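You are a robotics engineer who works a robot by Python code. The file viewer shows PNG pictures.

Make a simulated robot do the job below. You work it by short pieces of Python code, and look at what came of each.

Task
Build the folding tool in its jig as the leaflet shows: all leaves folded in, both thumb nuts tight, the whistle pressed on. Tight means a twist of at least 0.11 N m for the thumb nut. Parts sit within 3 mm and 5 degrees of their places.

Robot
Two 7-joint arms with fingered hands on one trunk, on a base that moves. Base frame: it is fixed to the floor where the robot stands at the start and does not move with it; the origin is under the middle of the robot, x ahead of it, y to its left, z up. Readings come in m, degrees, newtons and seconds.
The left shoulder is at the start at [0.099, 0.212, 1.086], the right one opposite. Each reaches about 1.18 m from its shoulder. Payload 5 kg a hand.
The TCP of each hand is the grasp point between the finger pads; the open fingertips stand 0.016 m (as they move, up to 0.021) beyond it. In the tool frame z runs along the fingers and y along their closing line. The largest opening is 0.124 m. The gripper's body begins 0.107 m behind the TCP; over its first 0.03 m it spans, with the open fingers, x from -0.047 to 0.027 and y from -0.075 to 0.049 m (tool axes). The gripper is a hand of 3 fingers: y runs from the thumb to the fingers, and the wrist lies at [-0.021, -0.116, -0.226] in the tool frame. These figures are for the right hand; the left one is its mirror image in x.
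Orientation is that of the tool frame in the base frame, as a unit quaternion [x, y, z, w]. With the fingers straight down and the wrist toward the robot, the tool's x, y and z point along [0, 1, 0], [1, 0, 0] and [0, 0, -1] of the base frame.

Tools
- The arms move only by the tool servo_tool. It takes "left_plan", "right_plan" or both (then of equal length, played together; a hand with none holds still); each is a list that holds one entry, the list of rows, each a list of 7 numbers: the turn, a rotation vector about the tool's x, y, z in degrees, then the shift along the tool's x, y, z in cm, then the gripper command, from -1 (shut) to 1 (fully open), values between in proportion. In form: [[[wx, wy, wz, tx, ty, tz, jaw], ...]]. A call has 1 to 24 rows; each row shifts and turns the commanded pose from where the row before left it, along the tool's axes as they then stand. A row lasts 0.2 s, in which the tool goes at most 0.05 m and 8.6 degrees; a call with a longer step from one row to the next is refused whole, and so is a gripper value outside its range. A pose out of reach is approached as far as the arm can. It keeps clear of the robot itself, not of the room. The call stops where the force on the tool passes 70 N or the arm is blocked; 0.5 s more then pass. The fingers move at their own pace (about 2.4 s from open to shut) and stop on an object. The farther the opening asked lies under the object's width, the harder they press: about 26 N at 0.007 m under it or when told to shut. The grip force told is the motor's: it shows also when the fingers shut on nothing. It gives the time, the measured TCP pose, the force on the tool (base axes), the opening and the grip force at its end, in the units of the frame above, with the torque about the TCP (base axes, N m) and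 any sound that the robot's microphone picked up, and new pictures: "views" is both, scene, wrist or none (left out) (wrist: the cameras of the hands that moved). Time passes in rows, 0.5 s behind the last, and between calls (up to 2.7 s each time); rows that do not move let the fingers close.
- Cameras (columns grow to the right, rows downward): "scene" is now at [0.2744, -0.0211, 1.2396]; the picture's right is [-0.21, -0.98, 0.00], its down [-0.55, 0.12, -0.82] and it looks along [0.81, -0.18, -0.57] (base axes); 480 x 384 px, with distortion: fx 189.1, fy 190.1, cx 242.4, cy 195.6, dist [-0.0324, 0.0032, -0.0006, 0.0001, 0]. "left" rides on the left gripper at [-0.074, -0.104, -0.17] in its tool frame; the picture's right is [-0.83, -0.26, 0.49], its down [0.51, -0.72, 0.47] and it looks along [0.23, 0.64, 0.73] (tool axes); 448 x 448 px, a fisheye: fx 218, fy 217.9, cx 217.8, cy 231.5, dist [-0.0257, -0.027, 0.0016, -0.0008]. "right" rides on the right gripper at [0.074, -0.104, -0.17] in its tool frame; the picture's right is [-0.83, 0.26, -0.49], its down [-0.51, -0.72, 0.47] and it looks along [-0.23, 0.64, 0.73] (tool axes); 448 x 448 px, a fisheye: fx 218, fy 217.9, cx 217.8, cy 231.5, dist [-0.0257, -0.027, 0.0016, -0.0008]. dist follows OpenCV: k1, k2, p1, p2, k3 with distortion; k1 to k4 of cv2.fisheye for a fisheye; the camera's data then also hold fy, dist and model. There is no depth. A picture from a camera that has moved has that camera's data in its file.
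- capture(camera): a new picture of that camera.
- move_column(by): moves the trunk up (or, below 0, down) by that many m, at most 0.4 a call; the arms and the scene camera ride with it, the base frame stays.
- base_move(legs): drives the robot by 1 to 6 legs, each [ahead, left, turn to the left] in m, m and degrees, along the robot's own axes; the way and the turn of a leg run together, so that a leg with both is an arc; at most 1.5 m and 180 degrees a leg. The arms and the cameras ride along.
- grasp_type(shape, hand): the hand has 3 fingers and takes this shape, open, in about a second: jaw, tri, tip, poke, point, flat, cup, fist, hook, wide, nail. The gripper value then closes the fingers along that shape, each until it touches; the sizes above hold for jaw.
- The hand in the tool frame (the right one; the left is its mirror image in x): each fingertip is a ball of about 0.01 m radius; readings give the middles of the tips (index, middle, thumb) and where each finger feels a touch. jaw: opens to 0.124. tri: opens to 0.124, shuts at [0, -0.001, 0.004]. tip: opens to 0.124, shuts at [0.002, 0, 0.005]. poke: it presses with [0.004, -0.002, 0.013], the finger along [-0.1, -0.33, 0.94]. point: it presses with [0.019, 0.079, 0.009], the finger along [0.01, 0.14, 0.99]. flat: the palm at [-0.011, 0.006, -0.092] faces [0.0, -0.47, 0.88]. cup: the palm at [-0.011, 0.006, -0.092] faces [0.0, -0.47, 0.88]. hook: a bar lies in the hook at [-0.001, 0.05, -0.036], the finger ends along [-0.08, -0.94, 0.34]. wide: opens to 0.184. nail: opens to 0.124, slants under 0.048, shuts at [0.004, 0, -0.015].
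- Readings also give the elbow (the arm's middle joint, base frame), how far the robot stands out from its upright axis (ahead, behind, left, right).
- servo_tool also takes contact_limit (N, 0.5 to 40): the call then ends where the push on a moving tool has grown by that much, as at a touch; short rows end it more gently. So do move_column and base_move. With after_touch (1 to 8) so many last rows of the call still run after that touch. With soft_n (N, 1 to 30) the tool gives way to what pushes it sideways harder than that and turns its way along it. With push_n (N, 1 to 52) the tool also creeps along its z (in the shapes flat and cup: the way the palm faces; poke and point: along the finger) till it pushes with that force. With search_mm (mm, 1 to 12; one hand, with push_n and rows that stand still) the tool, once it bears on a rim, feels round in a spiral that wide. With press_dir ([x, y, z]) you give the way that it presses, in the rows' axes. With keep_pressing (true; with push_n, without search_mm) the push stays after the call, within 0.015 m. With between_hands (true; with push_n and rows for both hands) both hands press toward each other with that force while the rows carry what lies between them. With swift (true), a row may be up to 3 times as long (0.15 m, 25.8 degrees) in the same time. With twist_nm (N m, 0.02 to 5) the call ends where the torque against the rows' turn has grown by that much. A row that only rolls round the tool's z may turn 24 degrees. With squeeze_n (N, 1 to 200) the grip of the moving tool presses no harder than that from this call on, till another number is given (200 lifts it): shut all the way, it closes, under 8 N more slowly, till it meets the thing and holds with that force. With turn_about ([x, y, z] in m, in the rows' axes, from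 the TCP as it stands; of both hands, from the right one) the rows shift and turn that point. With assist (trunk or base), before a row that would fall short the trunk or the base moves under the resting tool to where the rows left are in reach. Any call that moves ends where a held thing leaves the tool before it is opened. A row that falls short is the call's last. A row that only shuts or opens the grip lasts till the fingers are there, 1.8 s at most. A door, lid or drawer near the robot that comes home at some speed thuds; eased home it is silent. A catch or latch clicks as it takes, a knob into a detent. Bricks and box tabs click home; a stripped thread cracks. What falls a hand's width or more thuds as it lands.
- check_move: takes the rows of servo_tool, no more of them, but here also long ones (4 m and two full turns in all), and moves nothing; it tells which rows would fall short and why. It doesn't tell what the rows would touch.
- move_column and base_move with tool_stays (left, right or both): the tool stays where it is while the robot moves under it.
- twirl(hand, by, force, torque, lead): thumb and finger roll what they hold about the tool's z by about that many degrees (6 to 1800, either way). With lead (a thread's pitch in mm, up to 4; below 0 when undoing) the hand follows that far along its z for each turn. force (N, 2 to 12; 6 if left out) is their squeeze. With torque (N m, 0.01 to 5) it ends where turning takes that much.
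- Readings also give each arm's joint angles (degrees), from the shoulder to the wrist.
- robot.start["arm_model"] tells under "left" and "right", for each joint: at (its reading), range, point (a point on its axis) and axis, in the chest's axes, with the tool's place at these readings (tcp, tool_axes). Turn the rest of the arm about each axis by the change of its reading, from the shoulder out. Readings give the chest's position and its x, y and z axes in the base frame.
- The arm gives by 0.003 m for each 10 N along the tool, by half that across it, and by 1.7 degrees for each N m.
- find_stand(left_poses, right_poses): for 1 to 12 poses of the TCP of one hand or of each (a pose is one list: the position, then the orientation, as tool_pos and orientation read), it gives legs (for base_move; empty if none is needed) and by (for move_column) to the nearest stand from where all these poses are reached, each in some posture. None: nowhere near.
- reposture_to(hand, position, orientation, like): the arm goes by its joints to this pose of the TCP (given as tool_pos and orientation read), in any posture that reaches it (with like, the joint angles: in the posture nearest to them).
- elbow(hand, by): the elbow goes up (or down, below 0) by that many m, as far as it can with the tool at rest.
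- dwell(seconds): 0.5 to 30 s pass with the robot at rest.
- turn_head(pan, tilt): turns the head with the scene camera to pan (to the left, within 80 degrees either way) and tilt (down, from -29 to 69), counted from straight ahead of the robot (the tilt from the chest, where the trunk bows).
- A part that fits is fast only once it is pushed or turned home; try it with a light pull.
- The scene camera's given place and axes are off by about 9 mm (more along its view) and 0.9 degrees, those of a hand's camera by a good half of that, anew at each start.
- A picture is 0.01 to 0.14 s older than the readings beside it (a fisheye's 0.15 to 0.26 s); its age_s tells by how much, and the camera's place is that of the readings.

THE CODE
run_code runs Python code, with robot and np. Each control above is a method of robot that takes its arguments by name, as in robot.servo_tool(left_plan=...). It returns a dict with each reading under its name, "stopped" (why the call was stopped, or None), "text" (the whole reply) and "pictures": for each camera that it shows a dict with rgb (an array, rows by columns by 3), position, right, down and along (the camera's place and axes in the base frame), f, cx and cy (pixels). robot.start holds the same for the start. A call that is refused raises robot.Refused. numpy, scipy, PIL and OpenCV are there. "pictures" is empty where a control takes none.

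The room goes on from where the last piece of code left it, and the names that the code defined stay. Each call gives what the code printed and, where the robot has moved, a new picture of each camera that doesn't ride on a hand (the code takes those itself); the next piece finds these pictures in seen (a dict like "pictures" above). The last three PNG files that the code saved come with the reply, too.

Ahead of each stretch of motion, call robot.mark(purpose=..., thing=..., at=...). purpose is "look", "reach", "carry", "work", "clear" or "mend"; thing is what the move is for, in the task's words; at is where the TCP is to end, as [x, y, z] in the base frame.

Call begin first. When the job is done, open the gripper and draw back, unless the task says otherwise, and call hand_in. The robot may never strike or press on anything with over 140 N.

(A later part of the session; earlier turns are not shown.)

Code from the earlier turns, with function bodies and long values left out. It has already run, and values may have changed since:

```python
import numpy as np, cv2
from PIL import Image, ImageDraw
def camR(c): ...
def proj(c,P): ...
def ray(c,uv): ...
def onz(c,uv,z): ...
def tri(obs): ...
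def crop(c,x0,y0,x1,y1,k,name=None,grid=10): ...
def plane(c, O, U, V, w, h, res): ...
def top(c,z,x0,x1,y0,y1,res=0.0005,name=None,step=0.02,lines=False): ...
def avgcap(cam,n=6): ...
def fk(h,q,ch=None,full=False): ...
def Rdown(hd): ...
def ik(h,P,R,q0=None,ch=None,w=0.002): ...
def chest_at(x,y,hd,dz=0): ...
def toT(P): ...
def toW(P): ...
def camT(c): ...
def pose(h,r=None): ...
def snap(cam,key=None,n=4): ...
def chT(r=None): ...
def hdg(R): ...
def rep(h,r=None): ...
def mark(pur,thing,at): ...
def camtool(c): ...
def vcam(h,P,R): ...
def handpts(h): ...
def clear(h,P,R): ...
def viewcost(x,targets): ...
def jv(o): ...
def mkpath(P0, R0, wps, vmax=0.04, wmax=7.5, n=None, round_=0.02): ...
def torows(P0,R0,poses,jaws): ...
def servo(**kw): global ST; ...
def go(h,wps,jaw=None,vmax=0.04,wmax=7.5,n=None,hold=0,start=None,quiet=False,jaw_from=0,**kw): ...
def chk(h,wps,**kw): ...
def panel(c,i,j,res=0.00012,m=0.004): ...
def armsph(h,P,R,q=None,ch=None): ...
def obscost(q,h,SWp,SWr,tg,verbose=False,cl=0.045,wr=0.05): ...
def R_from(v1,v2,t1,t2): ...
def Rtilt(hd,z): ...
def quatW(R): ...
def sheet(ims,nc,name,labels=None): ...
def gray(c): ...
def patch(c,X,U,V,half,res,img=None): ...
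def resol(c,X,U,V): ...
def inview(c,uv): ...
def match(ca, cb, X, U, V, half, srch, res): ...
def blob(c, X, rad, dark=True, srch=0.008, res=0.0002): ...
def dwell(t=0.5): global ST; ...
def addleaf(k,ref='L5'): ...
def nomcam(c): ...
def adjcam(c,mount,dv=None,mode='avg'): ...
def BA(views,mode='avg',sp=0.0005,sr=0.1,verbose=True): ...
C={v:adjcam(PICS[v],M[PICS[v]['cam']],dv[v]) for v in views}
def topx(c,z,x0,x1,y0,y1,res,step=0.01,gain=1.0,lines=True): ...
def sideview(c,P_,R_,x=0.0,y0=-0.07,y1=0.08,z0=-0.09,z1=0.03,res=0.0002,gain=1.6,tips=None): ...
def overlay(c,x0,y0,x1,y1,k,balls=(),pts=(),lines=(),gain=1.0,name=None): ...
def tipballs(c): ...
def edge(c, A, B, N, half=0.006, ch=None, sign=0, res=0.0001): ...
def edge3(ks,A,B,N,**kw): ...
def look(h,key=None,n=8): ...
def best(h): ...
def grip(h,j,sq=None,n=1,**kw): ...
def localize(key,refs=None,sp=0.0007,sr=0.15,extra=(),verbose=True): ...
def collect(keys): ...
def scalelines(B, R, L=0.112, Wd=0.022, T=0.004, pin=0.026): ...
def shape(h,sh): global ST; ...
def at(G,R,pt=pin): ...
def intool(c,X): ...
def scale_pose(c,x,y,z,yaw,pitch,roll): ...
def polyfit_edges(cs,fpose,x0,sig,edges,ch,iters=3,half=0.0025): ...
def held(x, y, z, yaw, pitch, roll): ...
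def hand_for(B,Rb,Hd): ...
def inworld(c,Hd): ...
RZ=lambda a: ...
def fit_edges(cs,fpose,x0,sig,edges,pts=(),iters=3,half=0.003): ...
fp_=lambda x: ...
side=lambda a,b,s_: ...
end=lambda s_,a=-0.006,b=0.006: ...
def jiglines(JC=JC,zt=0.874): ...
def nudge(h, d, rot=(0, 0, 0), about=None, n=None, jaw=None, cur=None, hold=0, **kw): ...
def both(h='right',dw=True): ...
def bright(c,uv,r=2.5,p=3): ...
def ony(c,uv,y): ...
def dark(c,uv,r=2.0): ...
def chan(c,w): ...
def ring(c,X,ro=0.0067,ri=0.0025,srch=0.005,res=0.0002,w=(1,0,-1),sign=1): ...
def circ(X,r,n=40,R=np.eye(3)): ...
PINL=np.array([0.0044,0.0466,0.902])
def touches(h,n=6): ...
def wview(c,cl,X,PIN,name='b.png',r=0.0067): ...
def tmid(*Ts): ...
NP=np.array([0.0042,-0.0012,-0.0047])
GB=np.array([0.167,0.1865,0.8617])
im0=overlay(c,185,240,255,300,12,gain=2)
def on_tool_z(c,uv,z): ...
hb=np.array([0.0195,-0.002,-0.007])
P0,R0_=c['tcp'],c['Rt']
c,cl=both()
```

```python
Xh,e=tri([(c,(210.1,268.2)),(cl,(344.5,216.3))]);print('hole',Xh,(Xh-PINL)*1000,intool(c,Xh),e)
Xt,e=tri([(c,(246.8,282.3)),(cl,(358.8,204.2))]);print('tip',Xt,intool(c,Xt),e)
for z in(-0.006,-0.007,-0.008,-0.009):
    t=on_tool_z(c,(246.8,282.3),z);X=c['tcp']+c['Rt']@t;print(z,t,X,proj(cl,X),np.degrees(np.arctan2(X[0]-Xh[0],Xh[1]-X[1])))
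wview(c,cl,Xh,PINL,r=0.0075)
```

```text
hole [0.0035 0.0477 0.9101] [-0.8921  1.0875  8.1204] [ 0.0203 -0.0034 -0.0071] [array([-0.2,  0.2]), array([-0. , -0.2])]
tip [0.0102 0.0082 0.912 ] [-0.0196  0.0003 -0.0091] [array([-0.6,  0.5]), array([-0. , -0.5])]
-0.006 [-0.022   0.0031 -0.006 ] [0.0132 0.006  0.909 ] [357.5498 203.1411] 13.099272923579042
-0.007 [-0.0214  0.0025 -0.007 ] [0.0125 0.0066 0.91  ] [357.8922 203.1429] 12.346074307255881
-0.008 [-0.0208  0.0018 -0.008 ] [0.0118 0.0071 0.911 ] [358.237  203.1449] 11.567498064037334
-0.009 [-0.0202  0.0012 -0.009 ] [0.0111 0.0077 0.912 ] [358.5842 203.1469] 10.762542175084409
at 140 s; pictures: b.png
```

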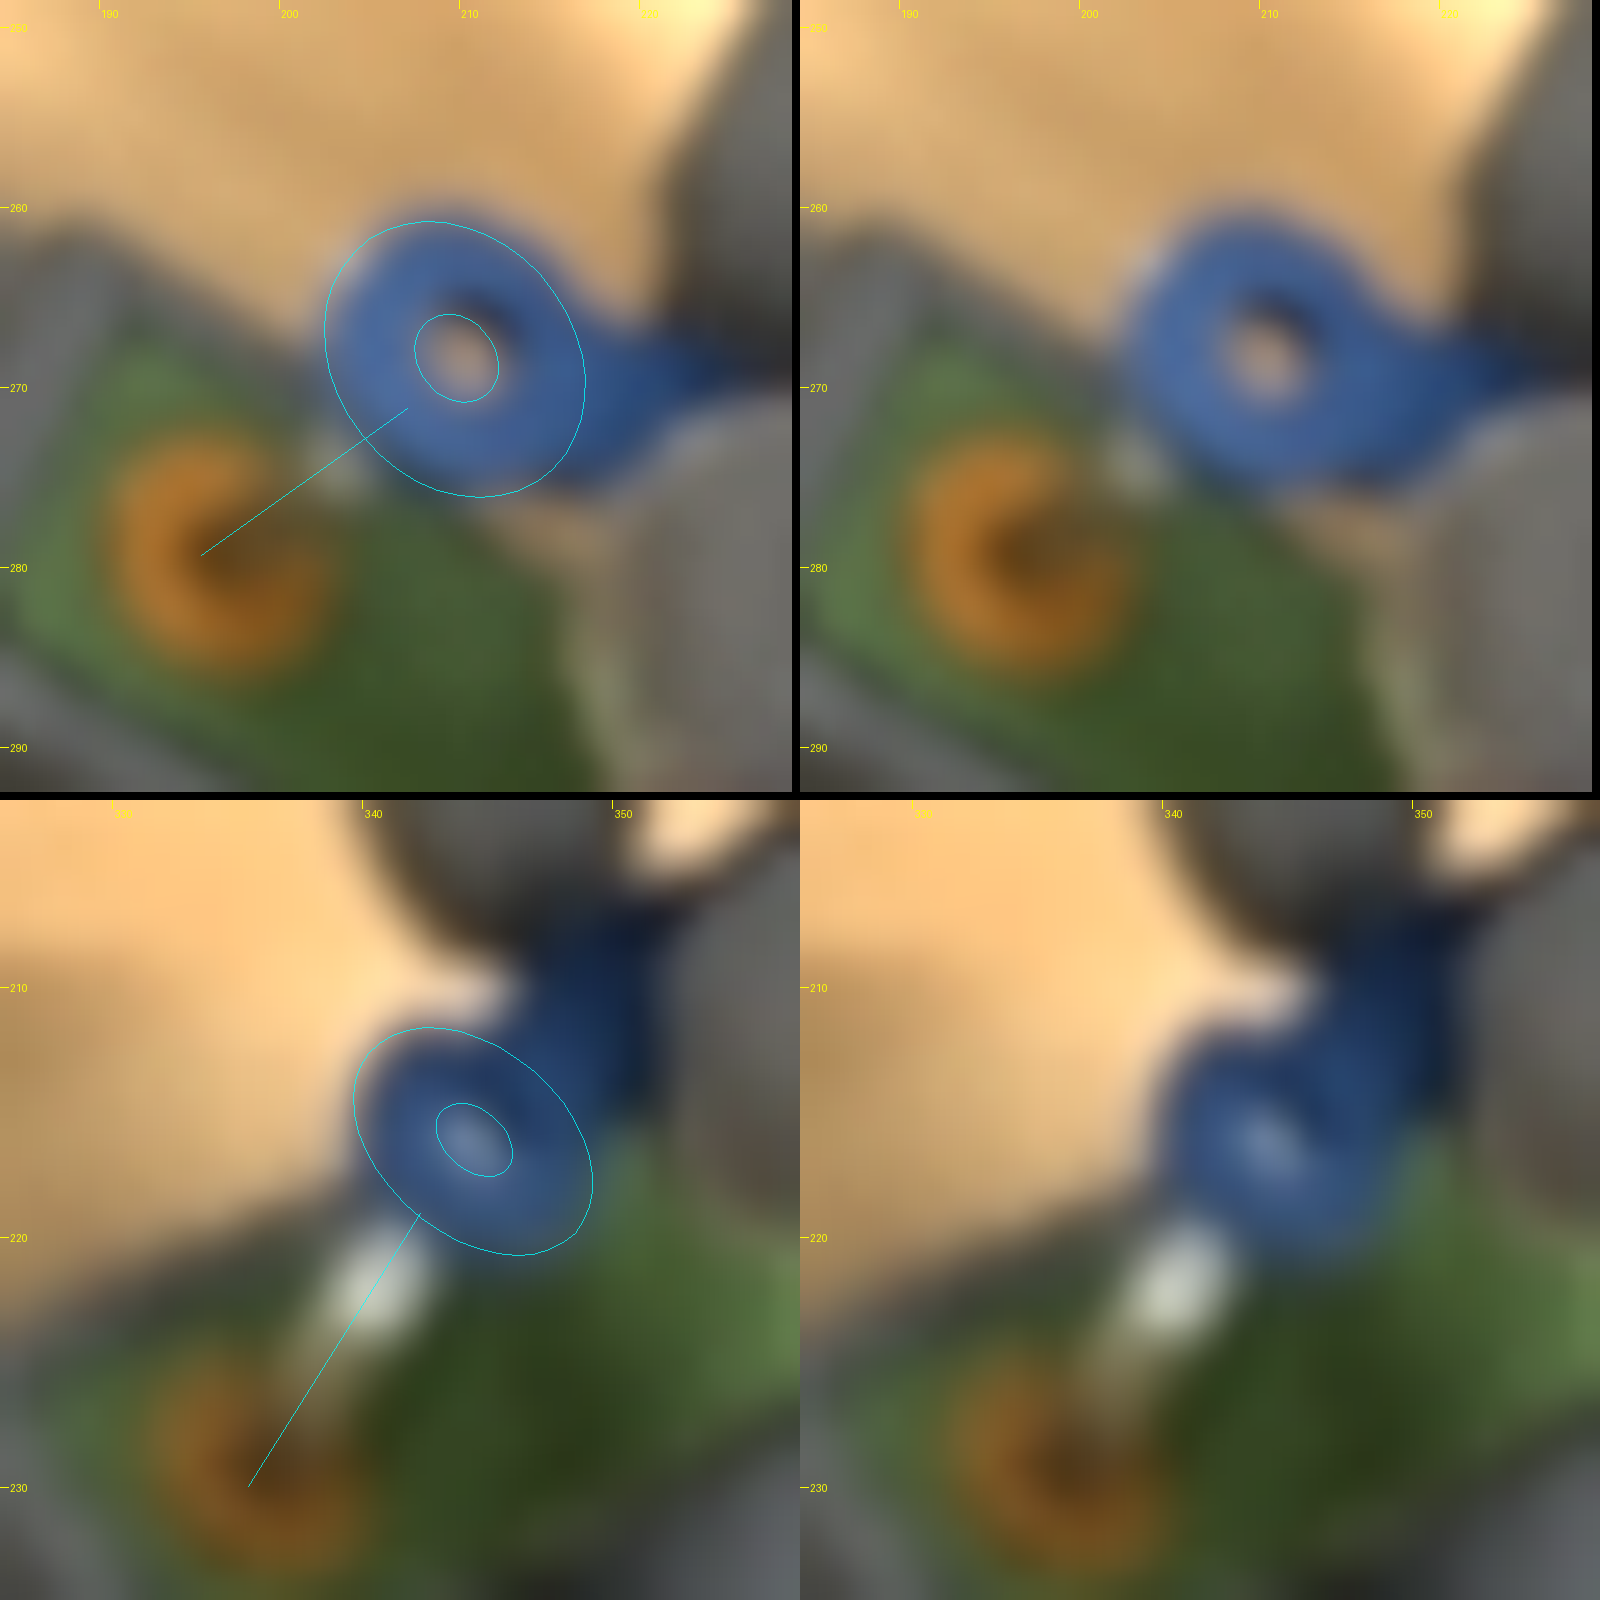

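```python
hb=intool(c,Xh);tb=np.array([-0.0205,0.0015,-0.008])
r=nudge('right',[0.0009,-0.0011,-0.0048],rot=[0,0,-11],about=Xh,cur=(c['tcp'],c['Rt']),n=4)
c,cl=both()
Xh=c['tcp']+c['Rt']@hb;Xt=c['tcp']+c['Rt']@tb;print((Xh-PINL)*1000,Xt,proj(c,Xh),proj(cl,Xh));wview(c,cl,Xh,PINL,r=0.0075)
```

```text
right t 140.8 P [0.0045 0.0267 0.8982] hd -6.9 z [ 0.007 -0.001 -1.   ] F [-0.4  0.   0.1] M [ 0.006  0.013 -0.01 ] open 0.0033 g 5.1 q [97.2, 30.1, -82.1, 119.8, 35.6, -97.7, 89.6] stop None
touch [[-0.0005, 0.0044, -0.007], None, [-0.001, -0.0066, -0.0075]] tips [[0.0061, 0.011, -0.0145], [0.0031, -0.014, -0.0175]] open 0.0033 meanF [-0.6  0.2  0. ]
R52 leaf pts 68 rms 0.11 {'jsL': [0.1, -0.5], 'nutL': [-0.0, 0.3], 'l1n': [0.2, -0.3], 'l1f': [-0.1, 0.0]} d [ 1.33 -1.24  0.98] [0.16 0.09 0.12] tcp [0.0054 0.0251 0.8979]
L52 leaf pts 92 rms 0.08 {'jsL': [-0.1, -0.1], 'nutL': [-0.1, -0.2], 'l2n': [-0.1, 0.2], 'l1f': [0.2, -0.4], 'tsf': [0.5, 0.0]} d [-0.15  0.35 -0.65] [-0.03 -0.01 -0.01] tcp [-0.0022  0.2324  0.9124]
[-0.0297 -0.9877  3.0661] [0.0045 0.0046 0.9059] [209.8839 268.3969] [343.665 217.452]
at 141 s; pictures: scene, b.png
```

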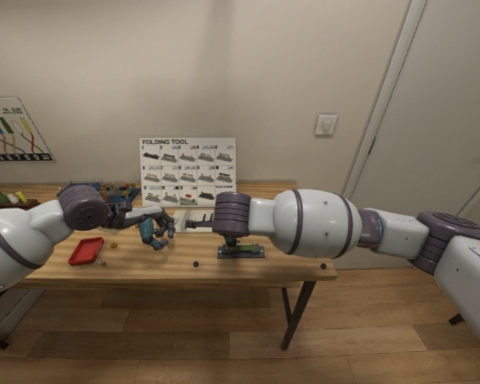

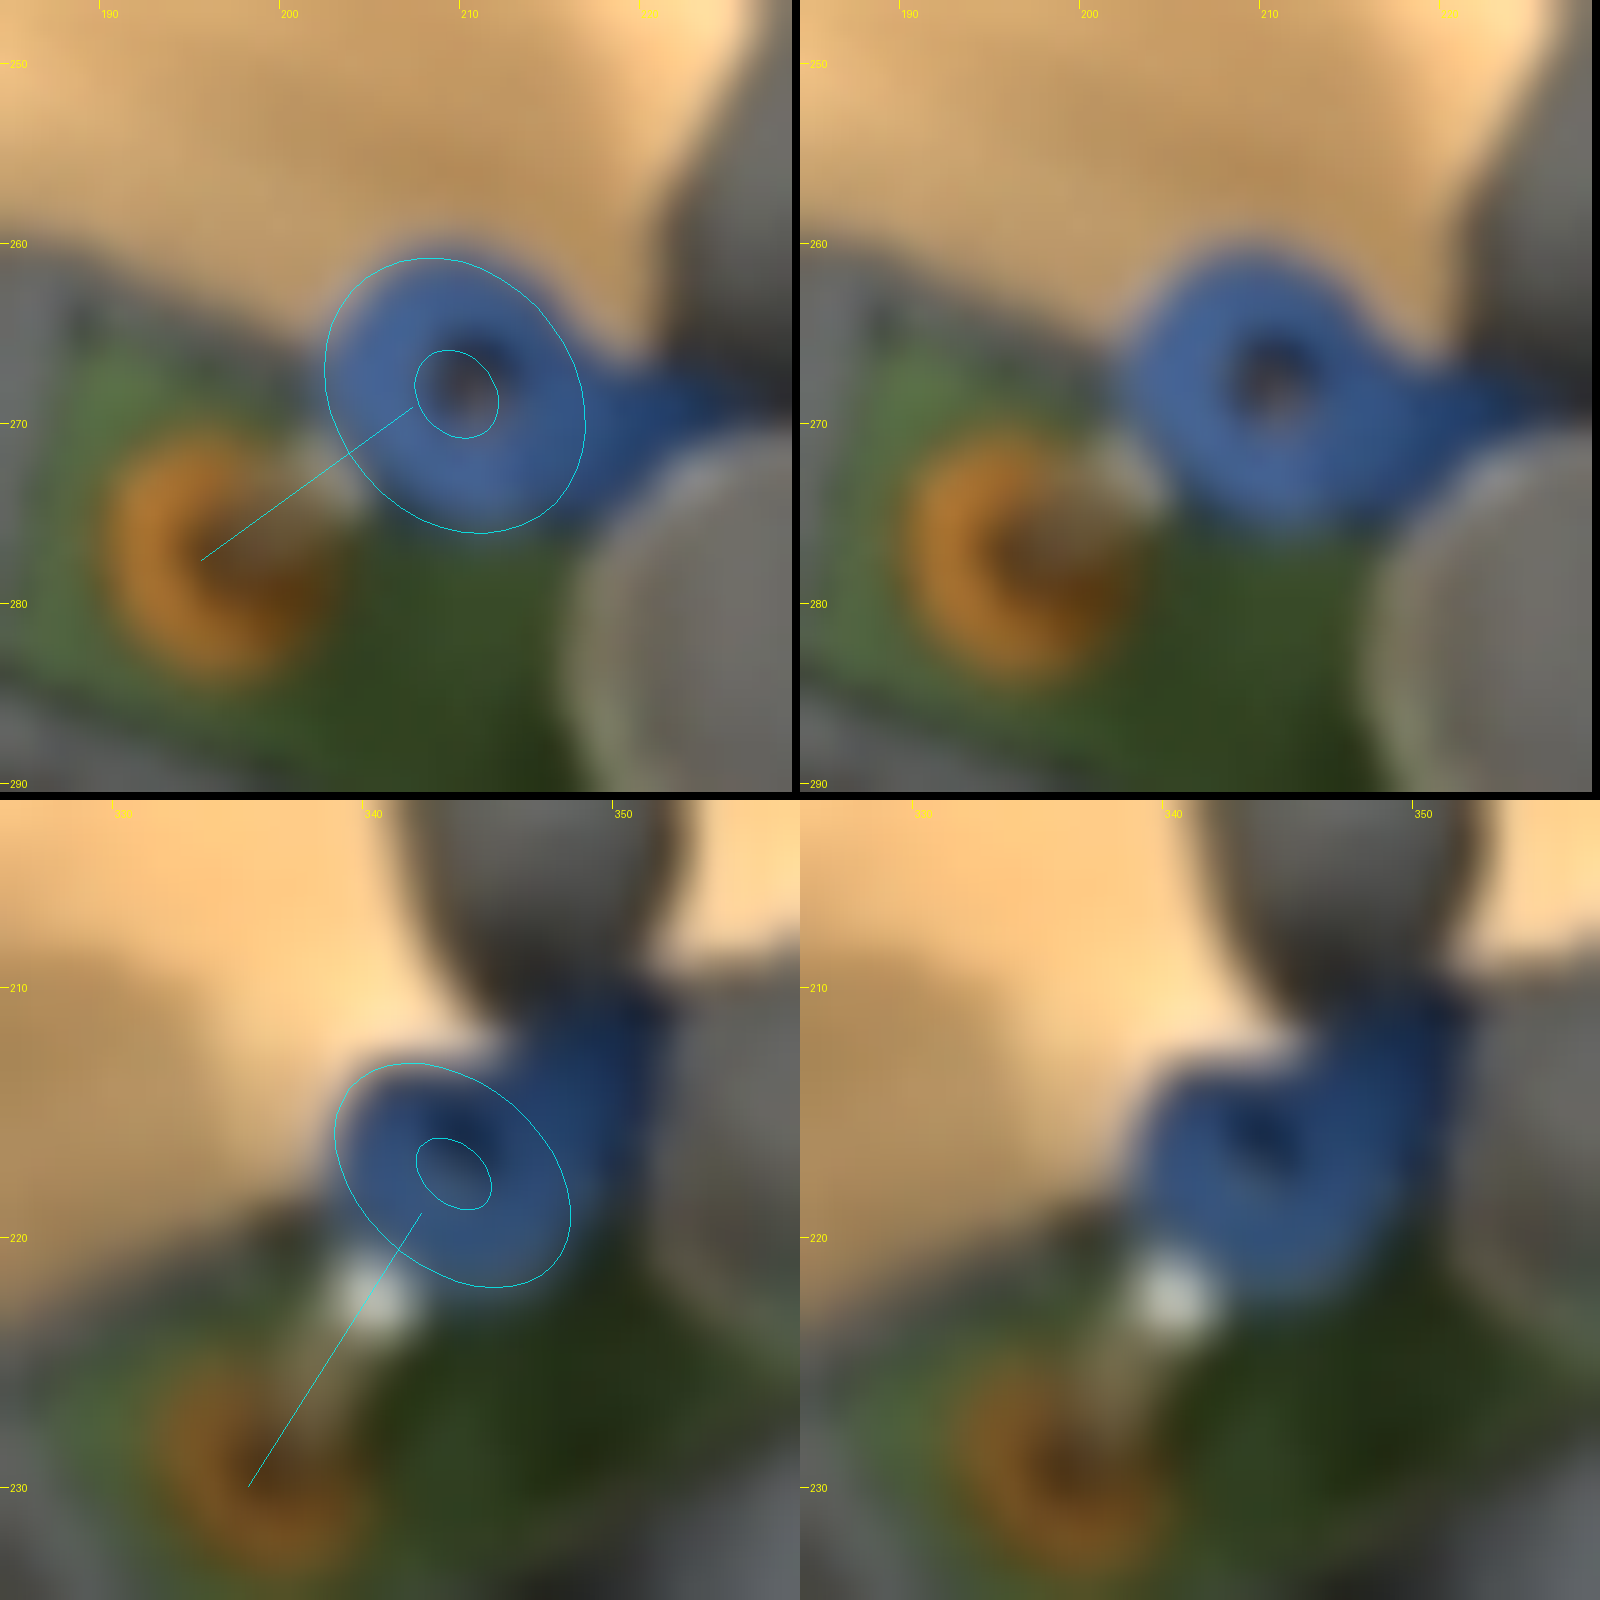

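```python
import inspect
c,cl=both('right',dw=False)
X=c['tcp']+c['Rt']@hb
print('hole-pin',(X-PINL)*1000)
wview(c,cl,X,PINL,r=0.0045)
sheet([Image.fromarray(c['rgb']).resize((896,896),Image.BICUBIC),Image.fromarray(cl['rgb']).resize((896,896),Image.BICUBIC)],2,'a.png')
```

```text
touch [[-0.0005, 0.0044, -0.007], None, [-0.001, -0.0066, -0.0075]] tips [[0.0061, 0.011, -0.0145], [0.0031, -0.014, -0.0175]] open 0.0033 meanF [-0.6  0.2  0. ]
R53 leaf pts 68 rms 0.11 {'jsL': [0.1, -0.5], 'nutL': [-0.0, 0.3], 'l1n': [0.1, -0.3], 'l1f': [-0.0, -0.0]} d [ 1.34 -1.25  0.97] [0.16 0.09 0.12] tcp [0.0054 0.0251 0.8979]
L53 leaf pts 92 rms 0.08 {'jsL': [-0.1, -0.1], 'nutL': [-0.1, -0.2], 'l2n': [-0.1, 0.1], 'l1f': [0.2, -0.4], 'tsf': [0.5, 0.1]} d [-0.15  0.34 -0.64] [-0.03 -0.   -0.01] tcp [-0.0022  0.2324  0.9124]
hole-pin [-0.0195 -0.9909  3.0603]
at 141 s; pictures: b.png, a.png
```

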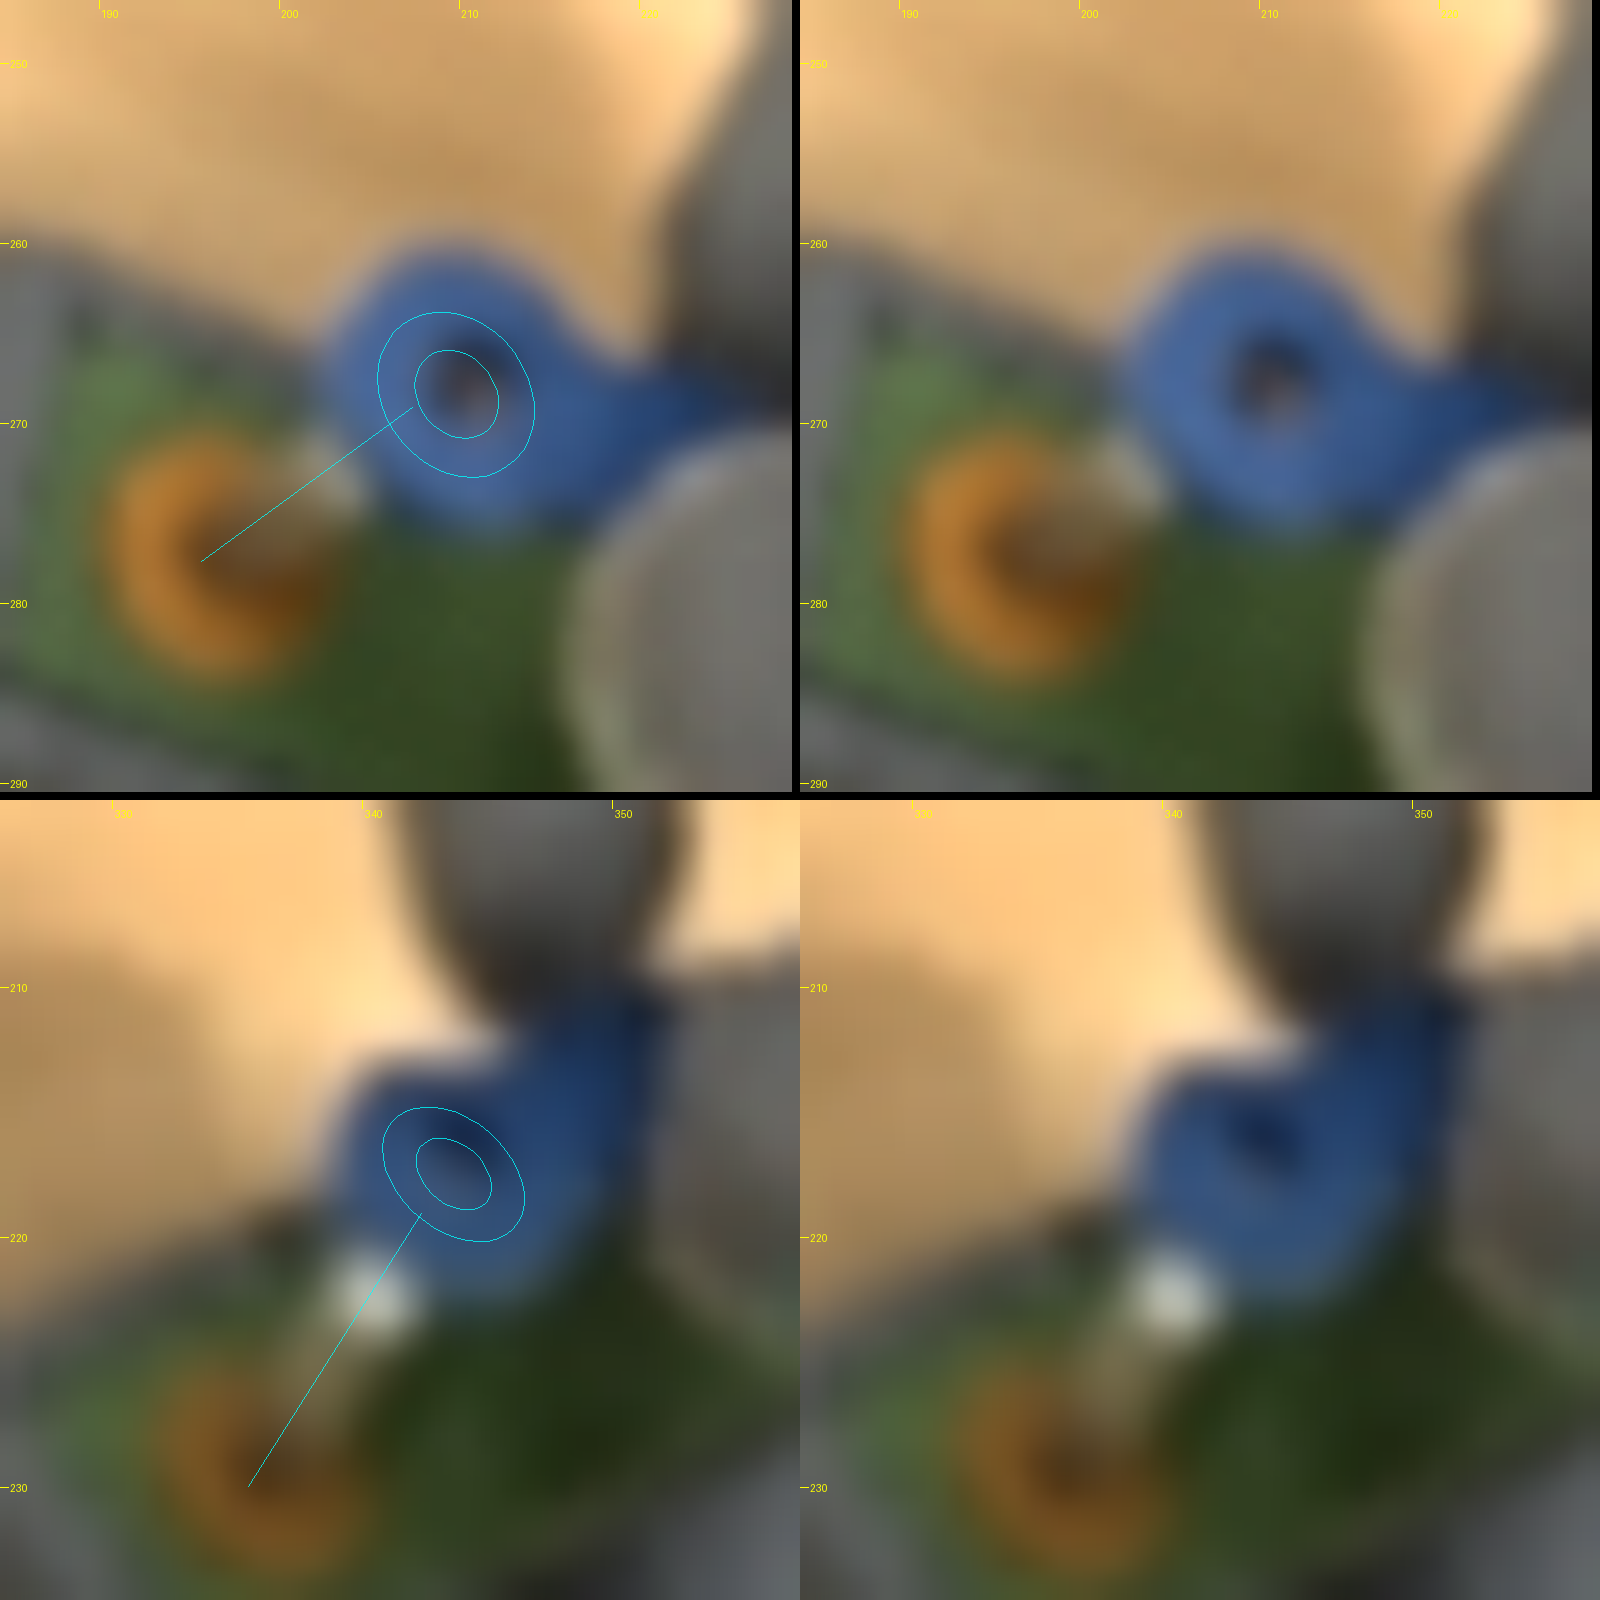

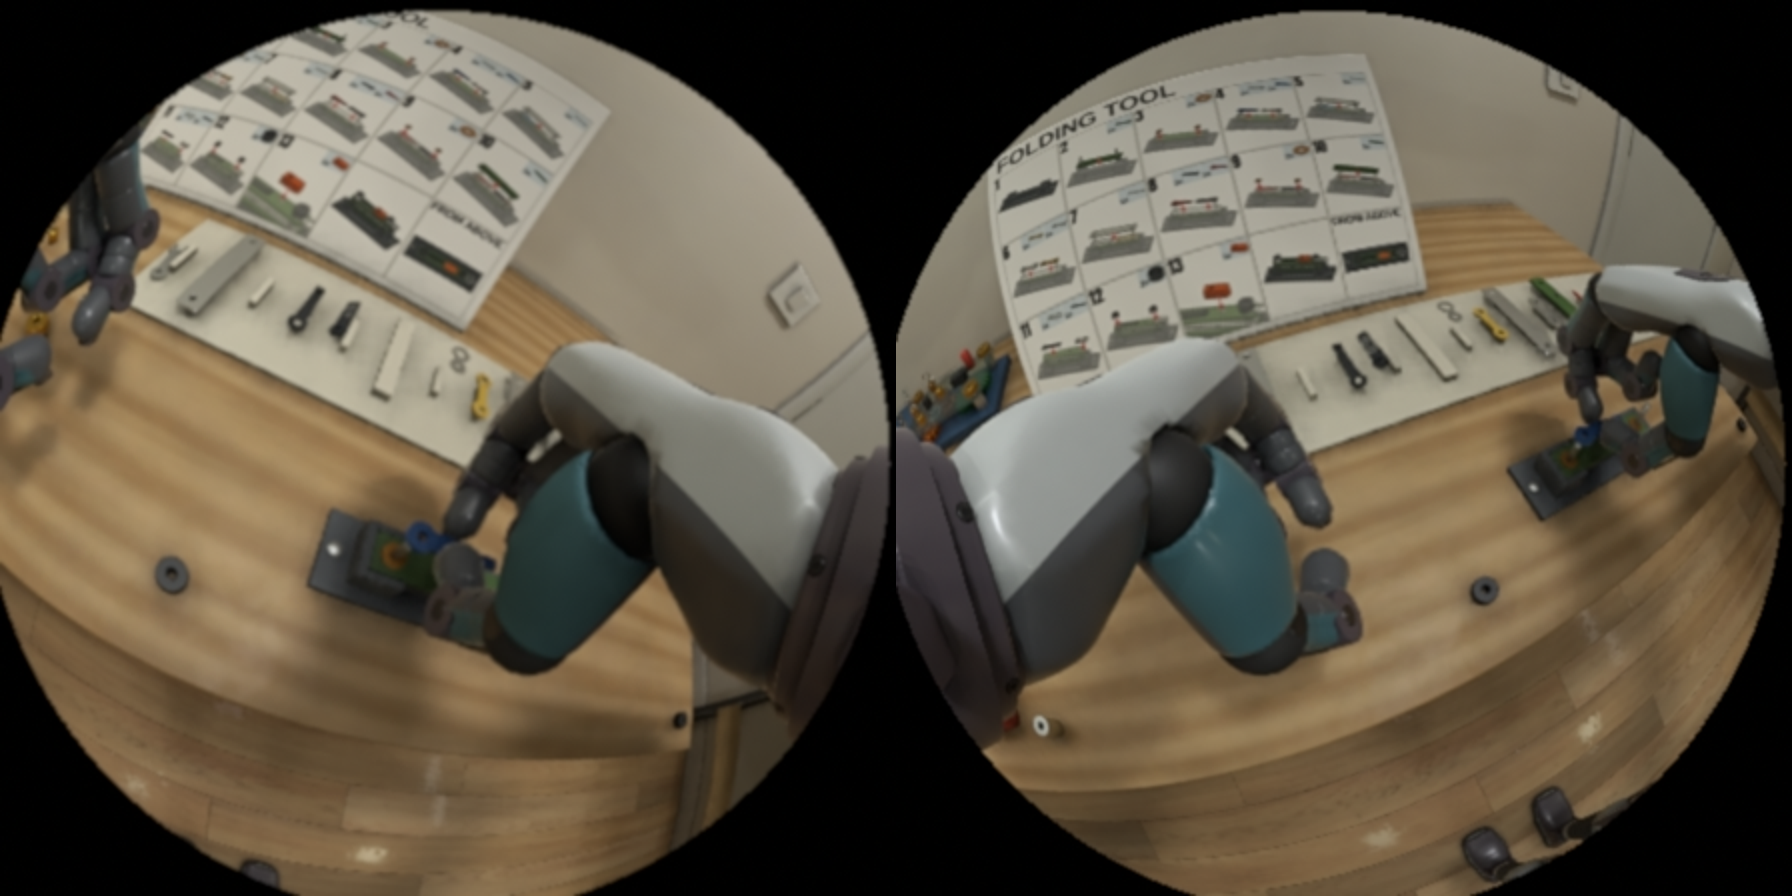

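```python
mark('carry','blue leaf',c['tcp']+[0,0.001,-0.024])
nudge('right',[-0.0001,0.0010,0],n=2)
c,cl=both('right')
X=c['tcp']+c['Rt']@hb
print('hole-pin',(X-PINL)*1000)
wview(c,cl,X,PINL,r=0.0065)
```

```text
right t 141.8 P [0.0044 0.0273 0.8979] hd -6.7 z [ 0.006 -0.002 -1.   ] F [-0.1 -0.3 -0.3] M [-0.037 -0.015  0.03 ] open 0.0033 g 4.8 q [97.3, 29.9, -82.1, 119.7, 35.6, -97.8, 89.6] stop None
touch [[-0.0006, 0.0033, -0.006], None, [-0.0014, -0.0064, -0.007]] tips [[0.0061, 0.011, -0.0145], [0.0031, -0.014, -0.0175]] open 0.0033 meanF [-0.2 -0.3  0.2]
R54 leaf pts 68 rms 0.1 {'jsL': [-0.1, -0.5], 'nutL': [-0.0, 0.5], 'l1n': [0.1, -0.4], 'l1f': [0.1, 0.0]} d [ 1.19 -0.26  0.43] [0.15 0.14 0.03] tcp [0.0054 0.0262 0.8978]
L54 leaf pts 92 rms 0.08 {'jsL': [-0.1, -0.2], 'nutL': [-0.1, -0.2], 'l2n': [-0.0, 0.2], 'l1f': [0.1, -0.0], 'tsf': [0.5, 0.1]} d [-0.23  0.36 -0.54] [-0.03 -0.01 -0.01] tcp [-0.0022  0.2325  0.9125]
hole-pin [-0.0427  0.1028  2.9603]
at 142 s; pictures: scene, b.png
```

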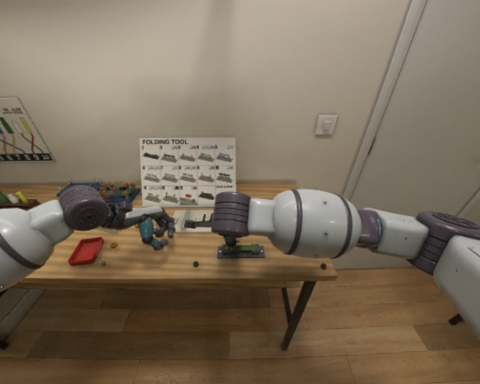

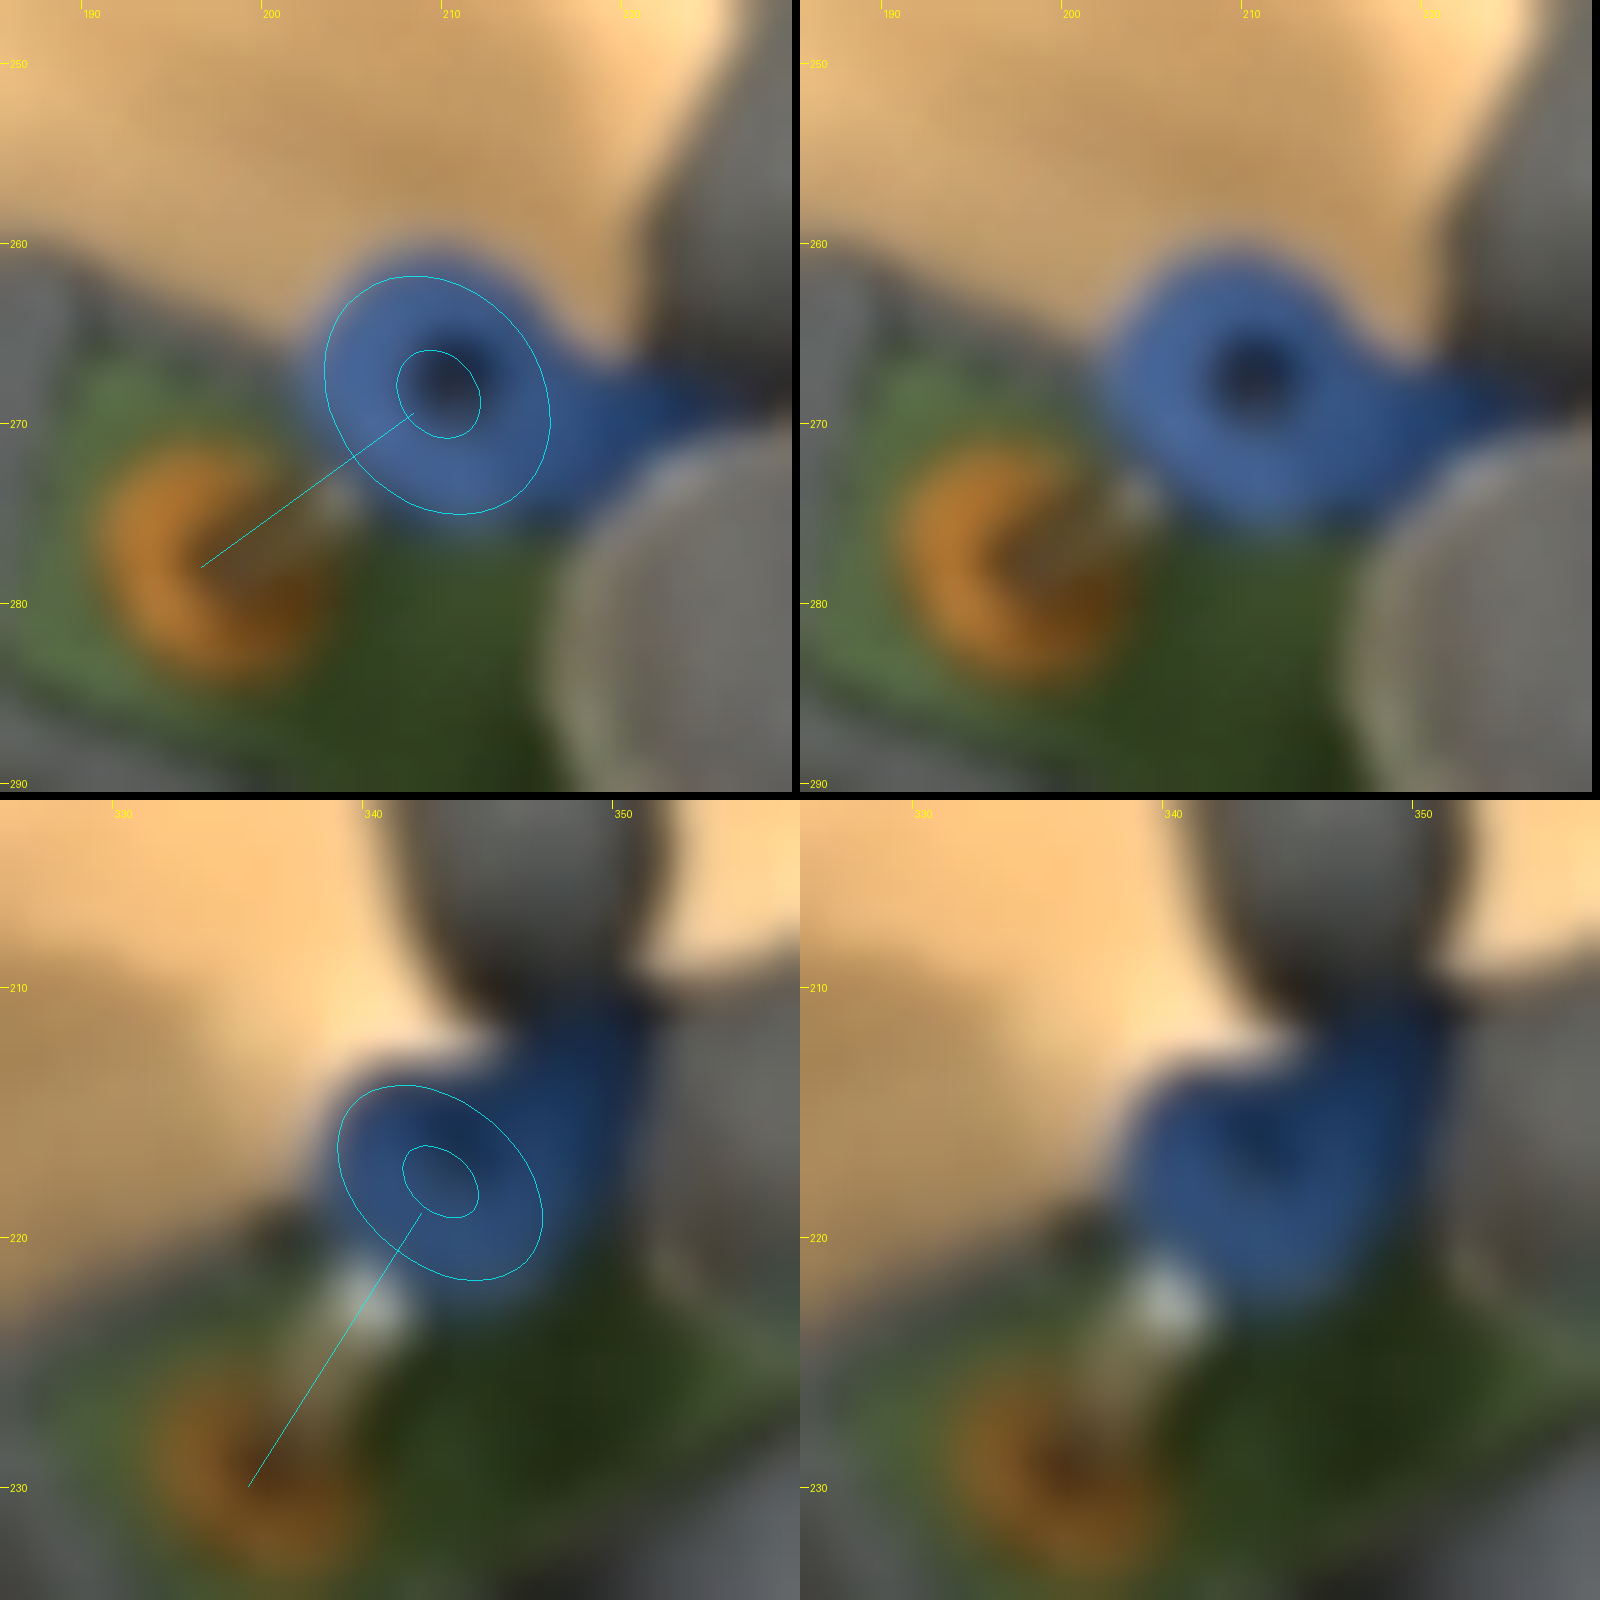

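```python
r=nudge('right',[-0.0001,0,-0.009],n=9,contact_limit=2.2)
c,cl=both('right')
X=c['tcp']+c['Rt']@hb
print('hole-pin',(X-PINL)*1000)
wview(c,cl,X,PINL,r=0.0065)
```

```text
right t 144.3 P [0.0061 0.0257 0.8896] hd -6.7 z [ 0.006 -0.002 -1.   ] F [ 0.9 -0.1  0.7] M [ 0.011 -0.028 -0.01 ] open 0.0033 g 5.1 q [96.6, 30.0, -82.4, 119.4, 34.8, -97.2, 89.6] stop None
touch [[-0.0008, 0.0034, -0.0061], None, [-0.0016, -0.0063, -0.0071]] tips [[0.0061, 0.011, -0.0145], [0.0031, -0.014, -0.0175]] open 0.0033 meanF [-0.1 -0.1 -0.3]
R55 leaf pts 68 rms 0.1 {'jsL': [-0.1, -0.7], 'nutL': [0.0, 0.3], 'l1n': [0.0, -0.2]} d [ 0.46  0.37 -0.05] [0.16 0.11 0.01] tcp [0.0057 0.0259 0.8895]
L55 leaf pts 92 rms 0.08 {'jsL': [-0.1, -0.1], 'nutL': [-0.1, -0.2], 'l1f': [0.1, -0.1], 'tsf': [0.5, 0.1]} d [-0.22  0.32 -0.51] [-0.03 -0.01 -0.01] tcp [-0.0022  0.2324  0.9125]
hole-pin [ 0.2296 -0.1545 -5.3847]
at 145 s; pictures: scene, b.png
```

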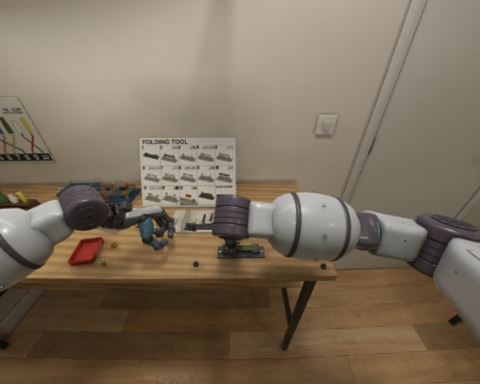

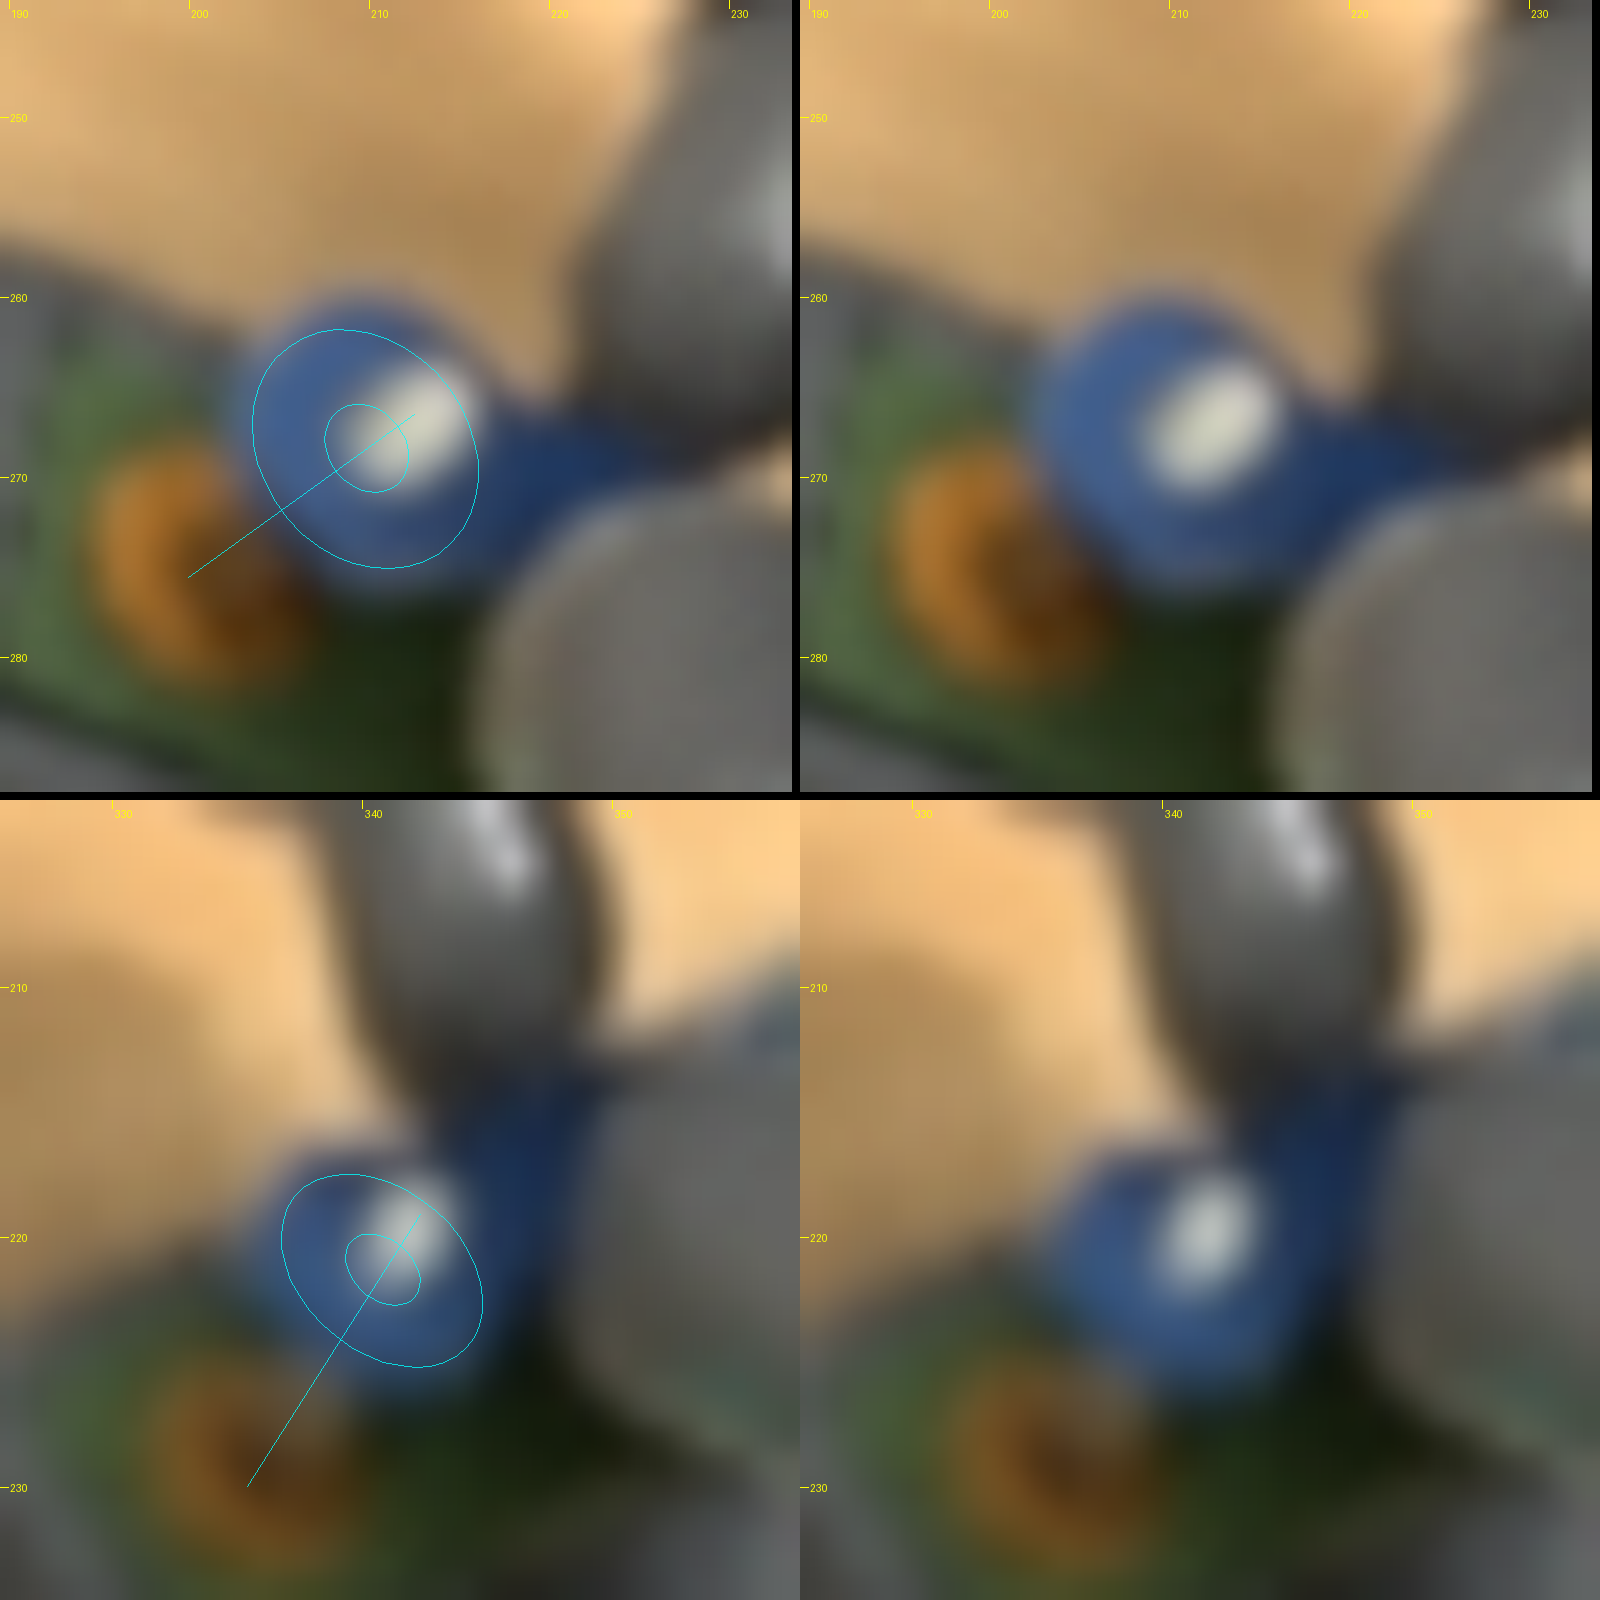

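```python
r=nudge('right',[-0.0002,0.0001,-0.0175],n=9,contact_limit=2.2)
c,cl=both('right')
X=c['tcp']+c['Rt']@hb;Tp=c['tcp']+c['Rt']@tb
print('hole-pin',(X-PINL)*1000,X,Tp)
wview(c,cl,X,PINL,r=0.0065)
sheet([topx(k,0.8795,-0.025,0.035,-0.02,0.07,0.0001,gain=2) for k in (c,cl)],2,'a.png')
```

```text
right t 147.0 P [0.0047 0.026  0.871 ] hd -6.7 z [ 0.007 -0.    -1.   ] F [-0.5 -0.3  1.3] M [ 0.017 -0.015 -0.03 ] open 0.0025 g 5.1 q [95.2, 30.0, -83.1, 118.9, 33.1, -96.3, 89.7] stop None
touch [[0.0004, 0.0041, -0.0056], None, [0.0009, -0.0068, -0.0066]] tips [[0.0061, 0.011, -0.0145], [0.0039, -0.0145, -0.0155]] open 0.0025 meanF [ 0.1 -0.3  0.8]
R56 leaf pts 60 rms 0.09 {'jsL': [-0.0, -0.6], 'nutL': [-0.0, 0.2], 'l1n': [0.1, -0.2]} d [0.94 0.79 0.58] [0.15 0.14 0.06] tcp [0.0051 0.0258 0.8716]
L56 leaf pts 92 rms 0.08 {'jsL': [-0.1, -0.2], 'nutL': [-0.1, -0.1], 'l2n': [-0.1, 0.1], 'l1f': [0.1, -0.1], 'tsf': [0.5, 0.1]} d [-0.19  0.31 -0.54] [-0.03 -0.01  0.  ] tcp [-0.0022  0.2324  0.9125]
hole-pin [ -0.3801  -0.3082 -23.2254] [0.004  0.0463 0.8788] [0.0041 0.0052 0.8796]
at 147 s; pictures: scene, b.png, a.png
```

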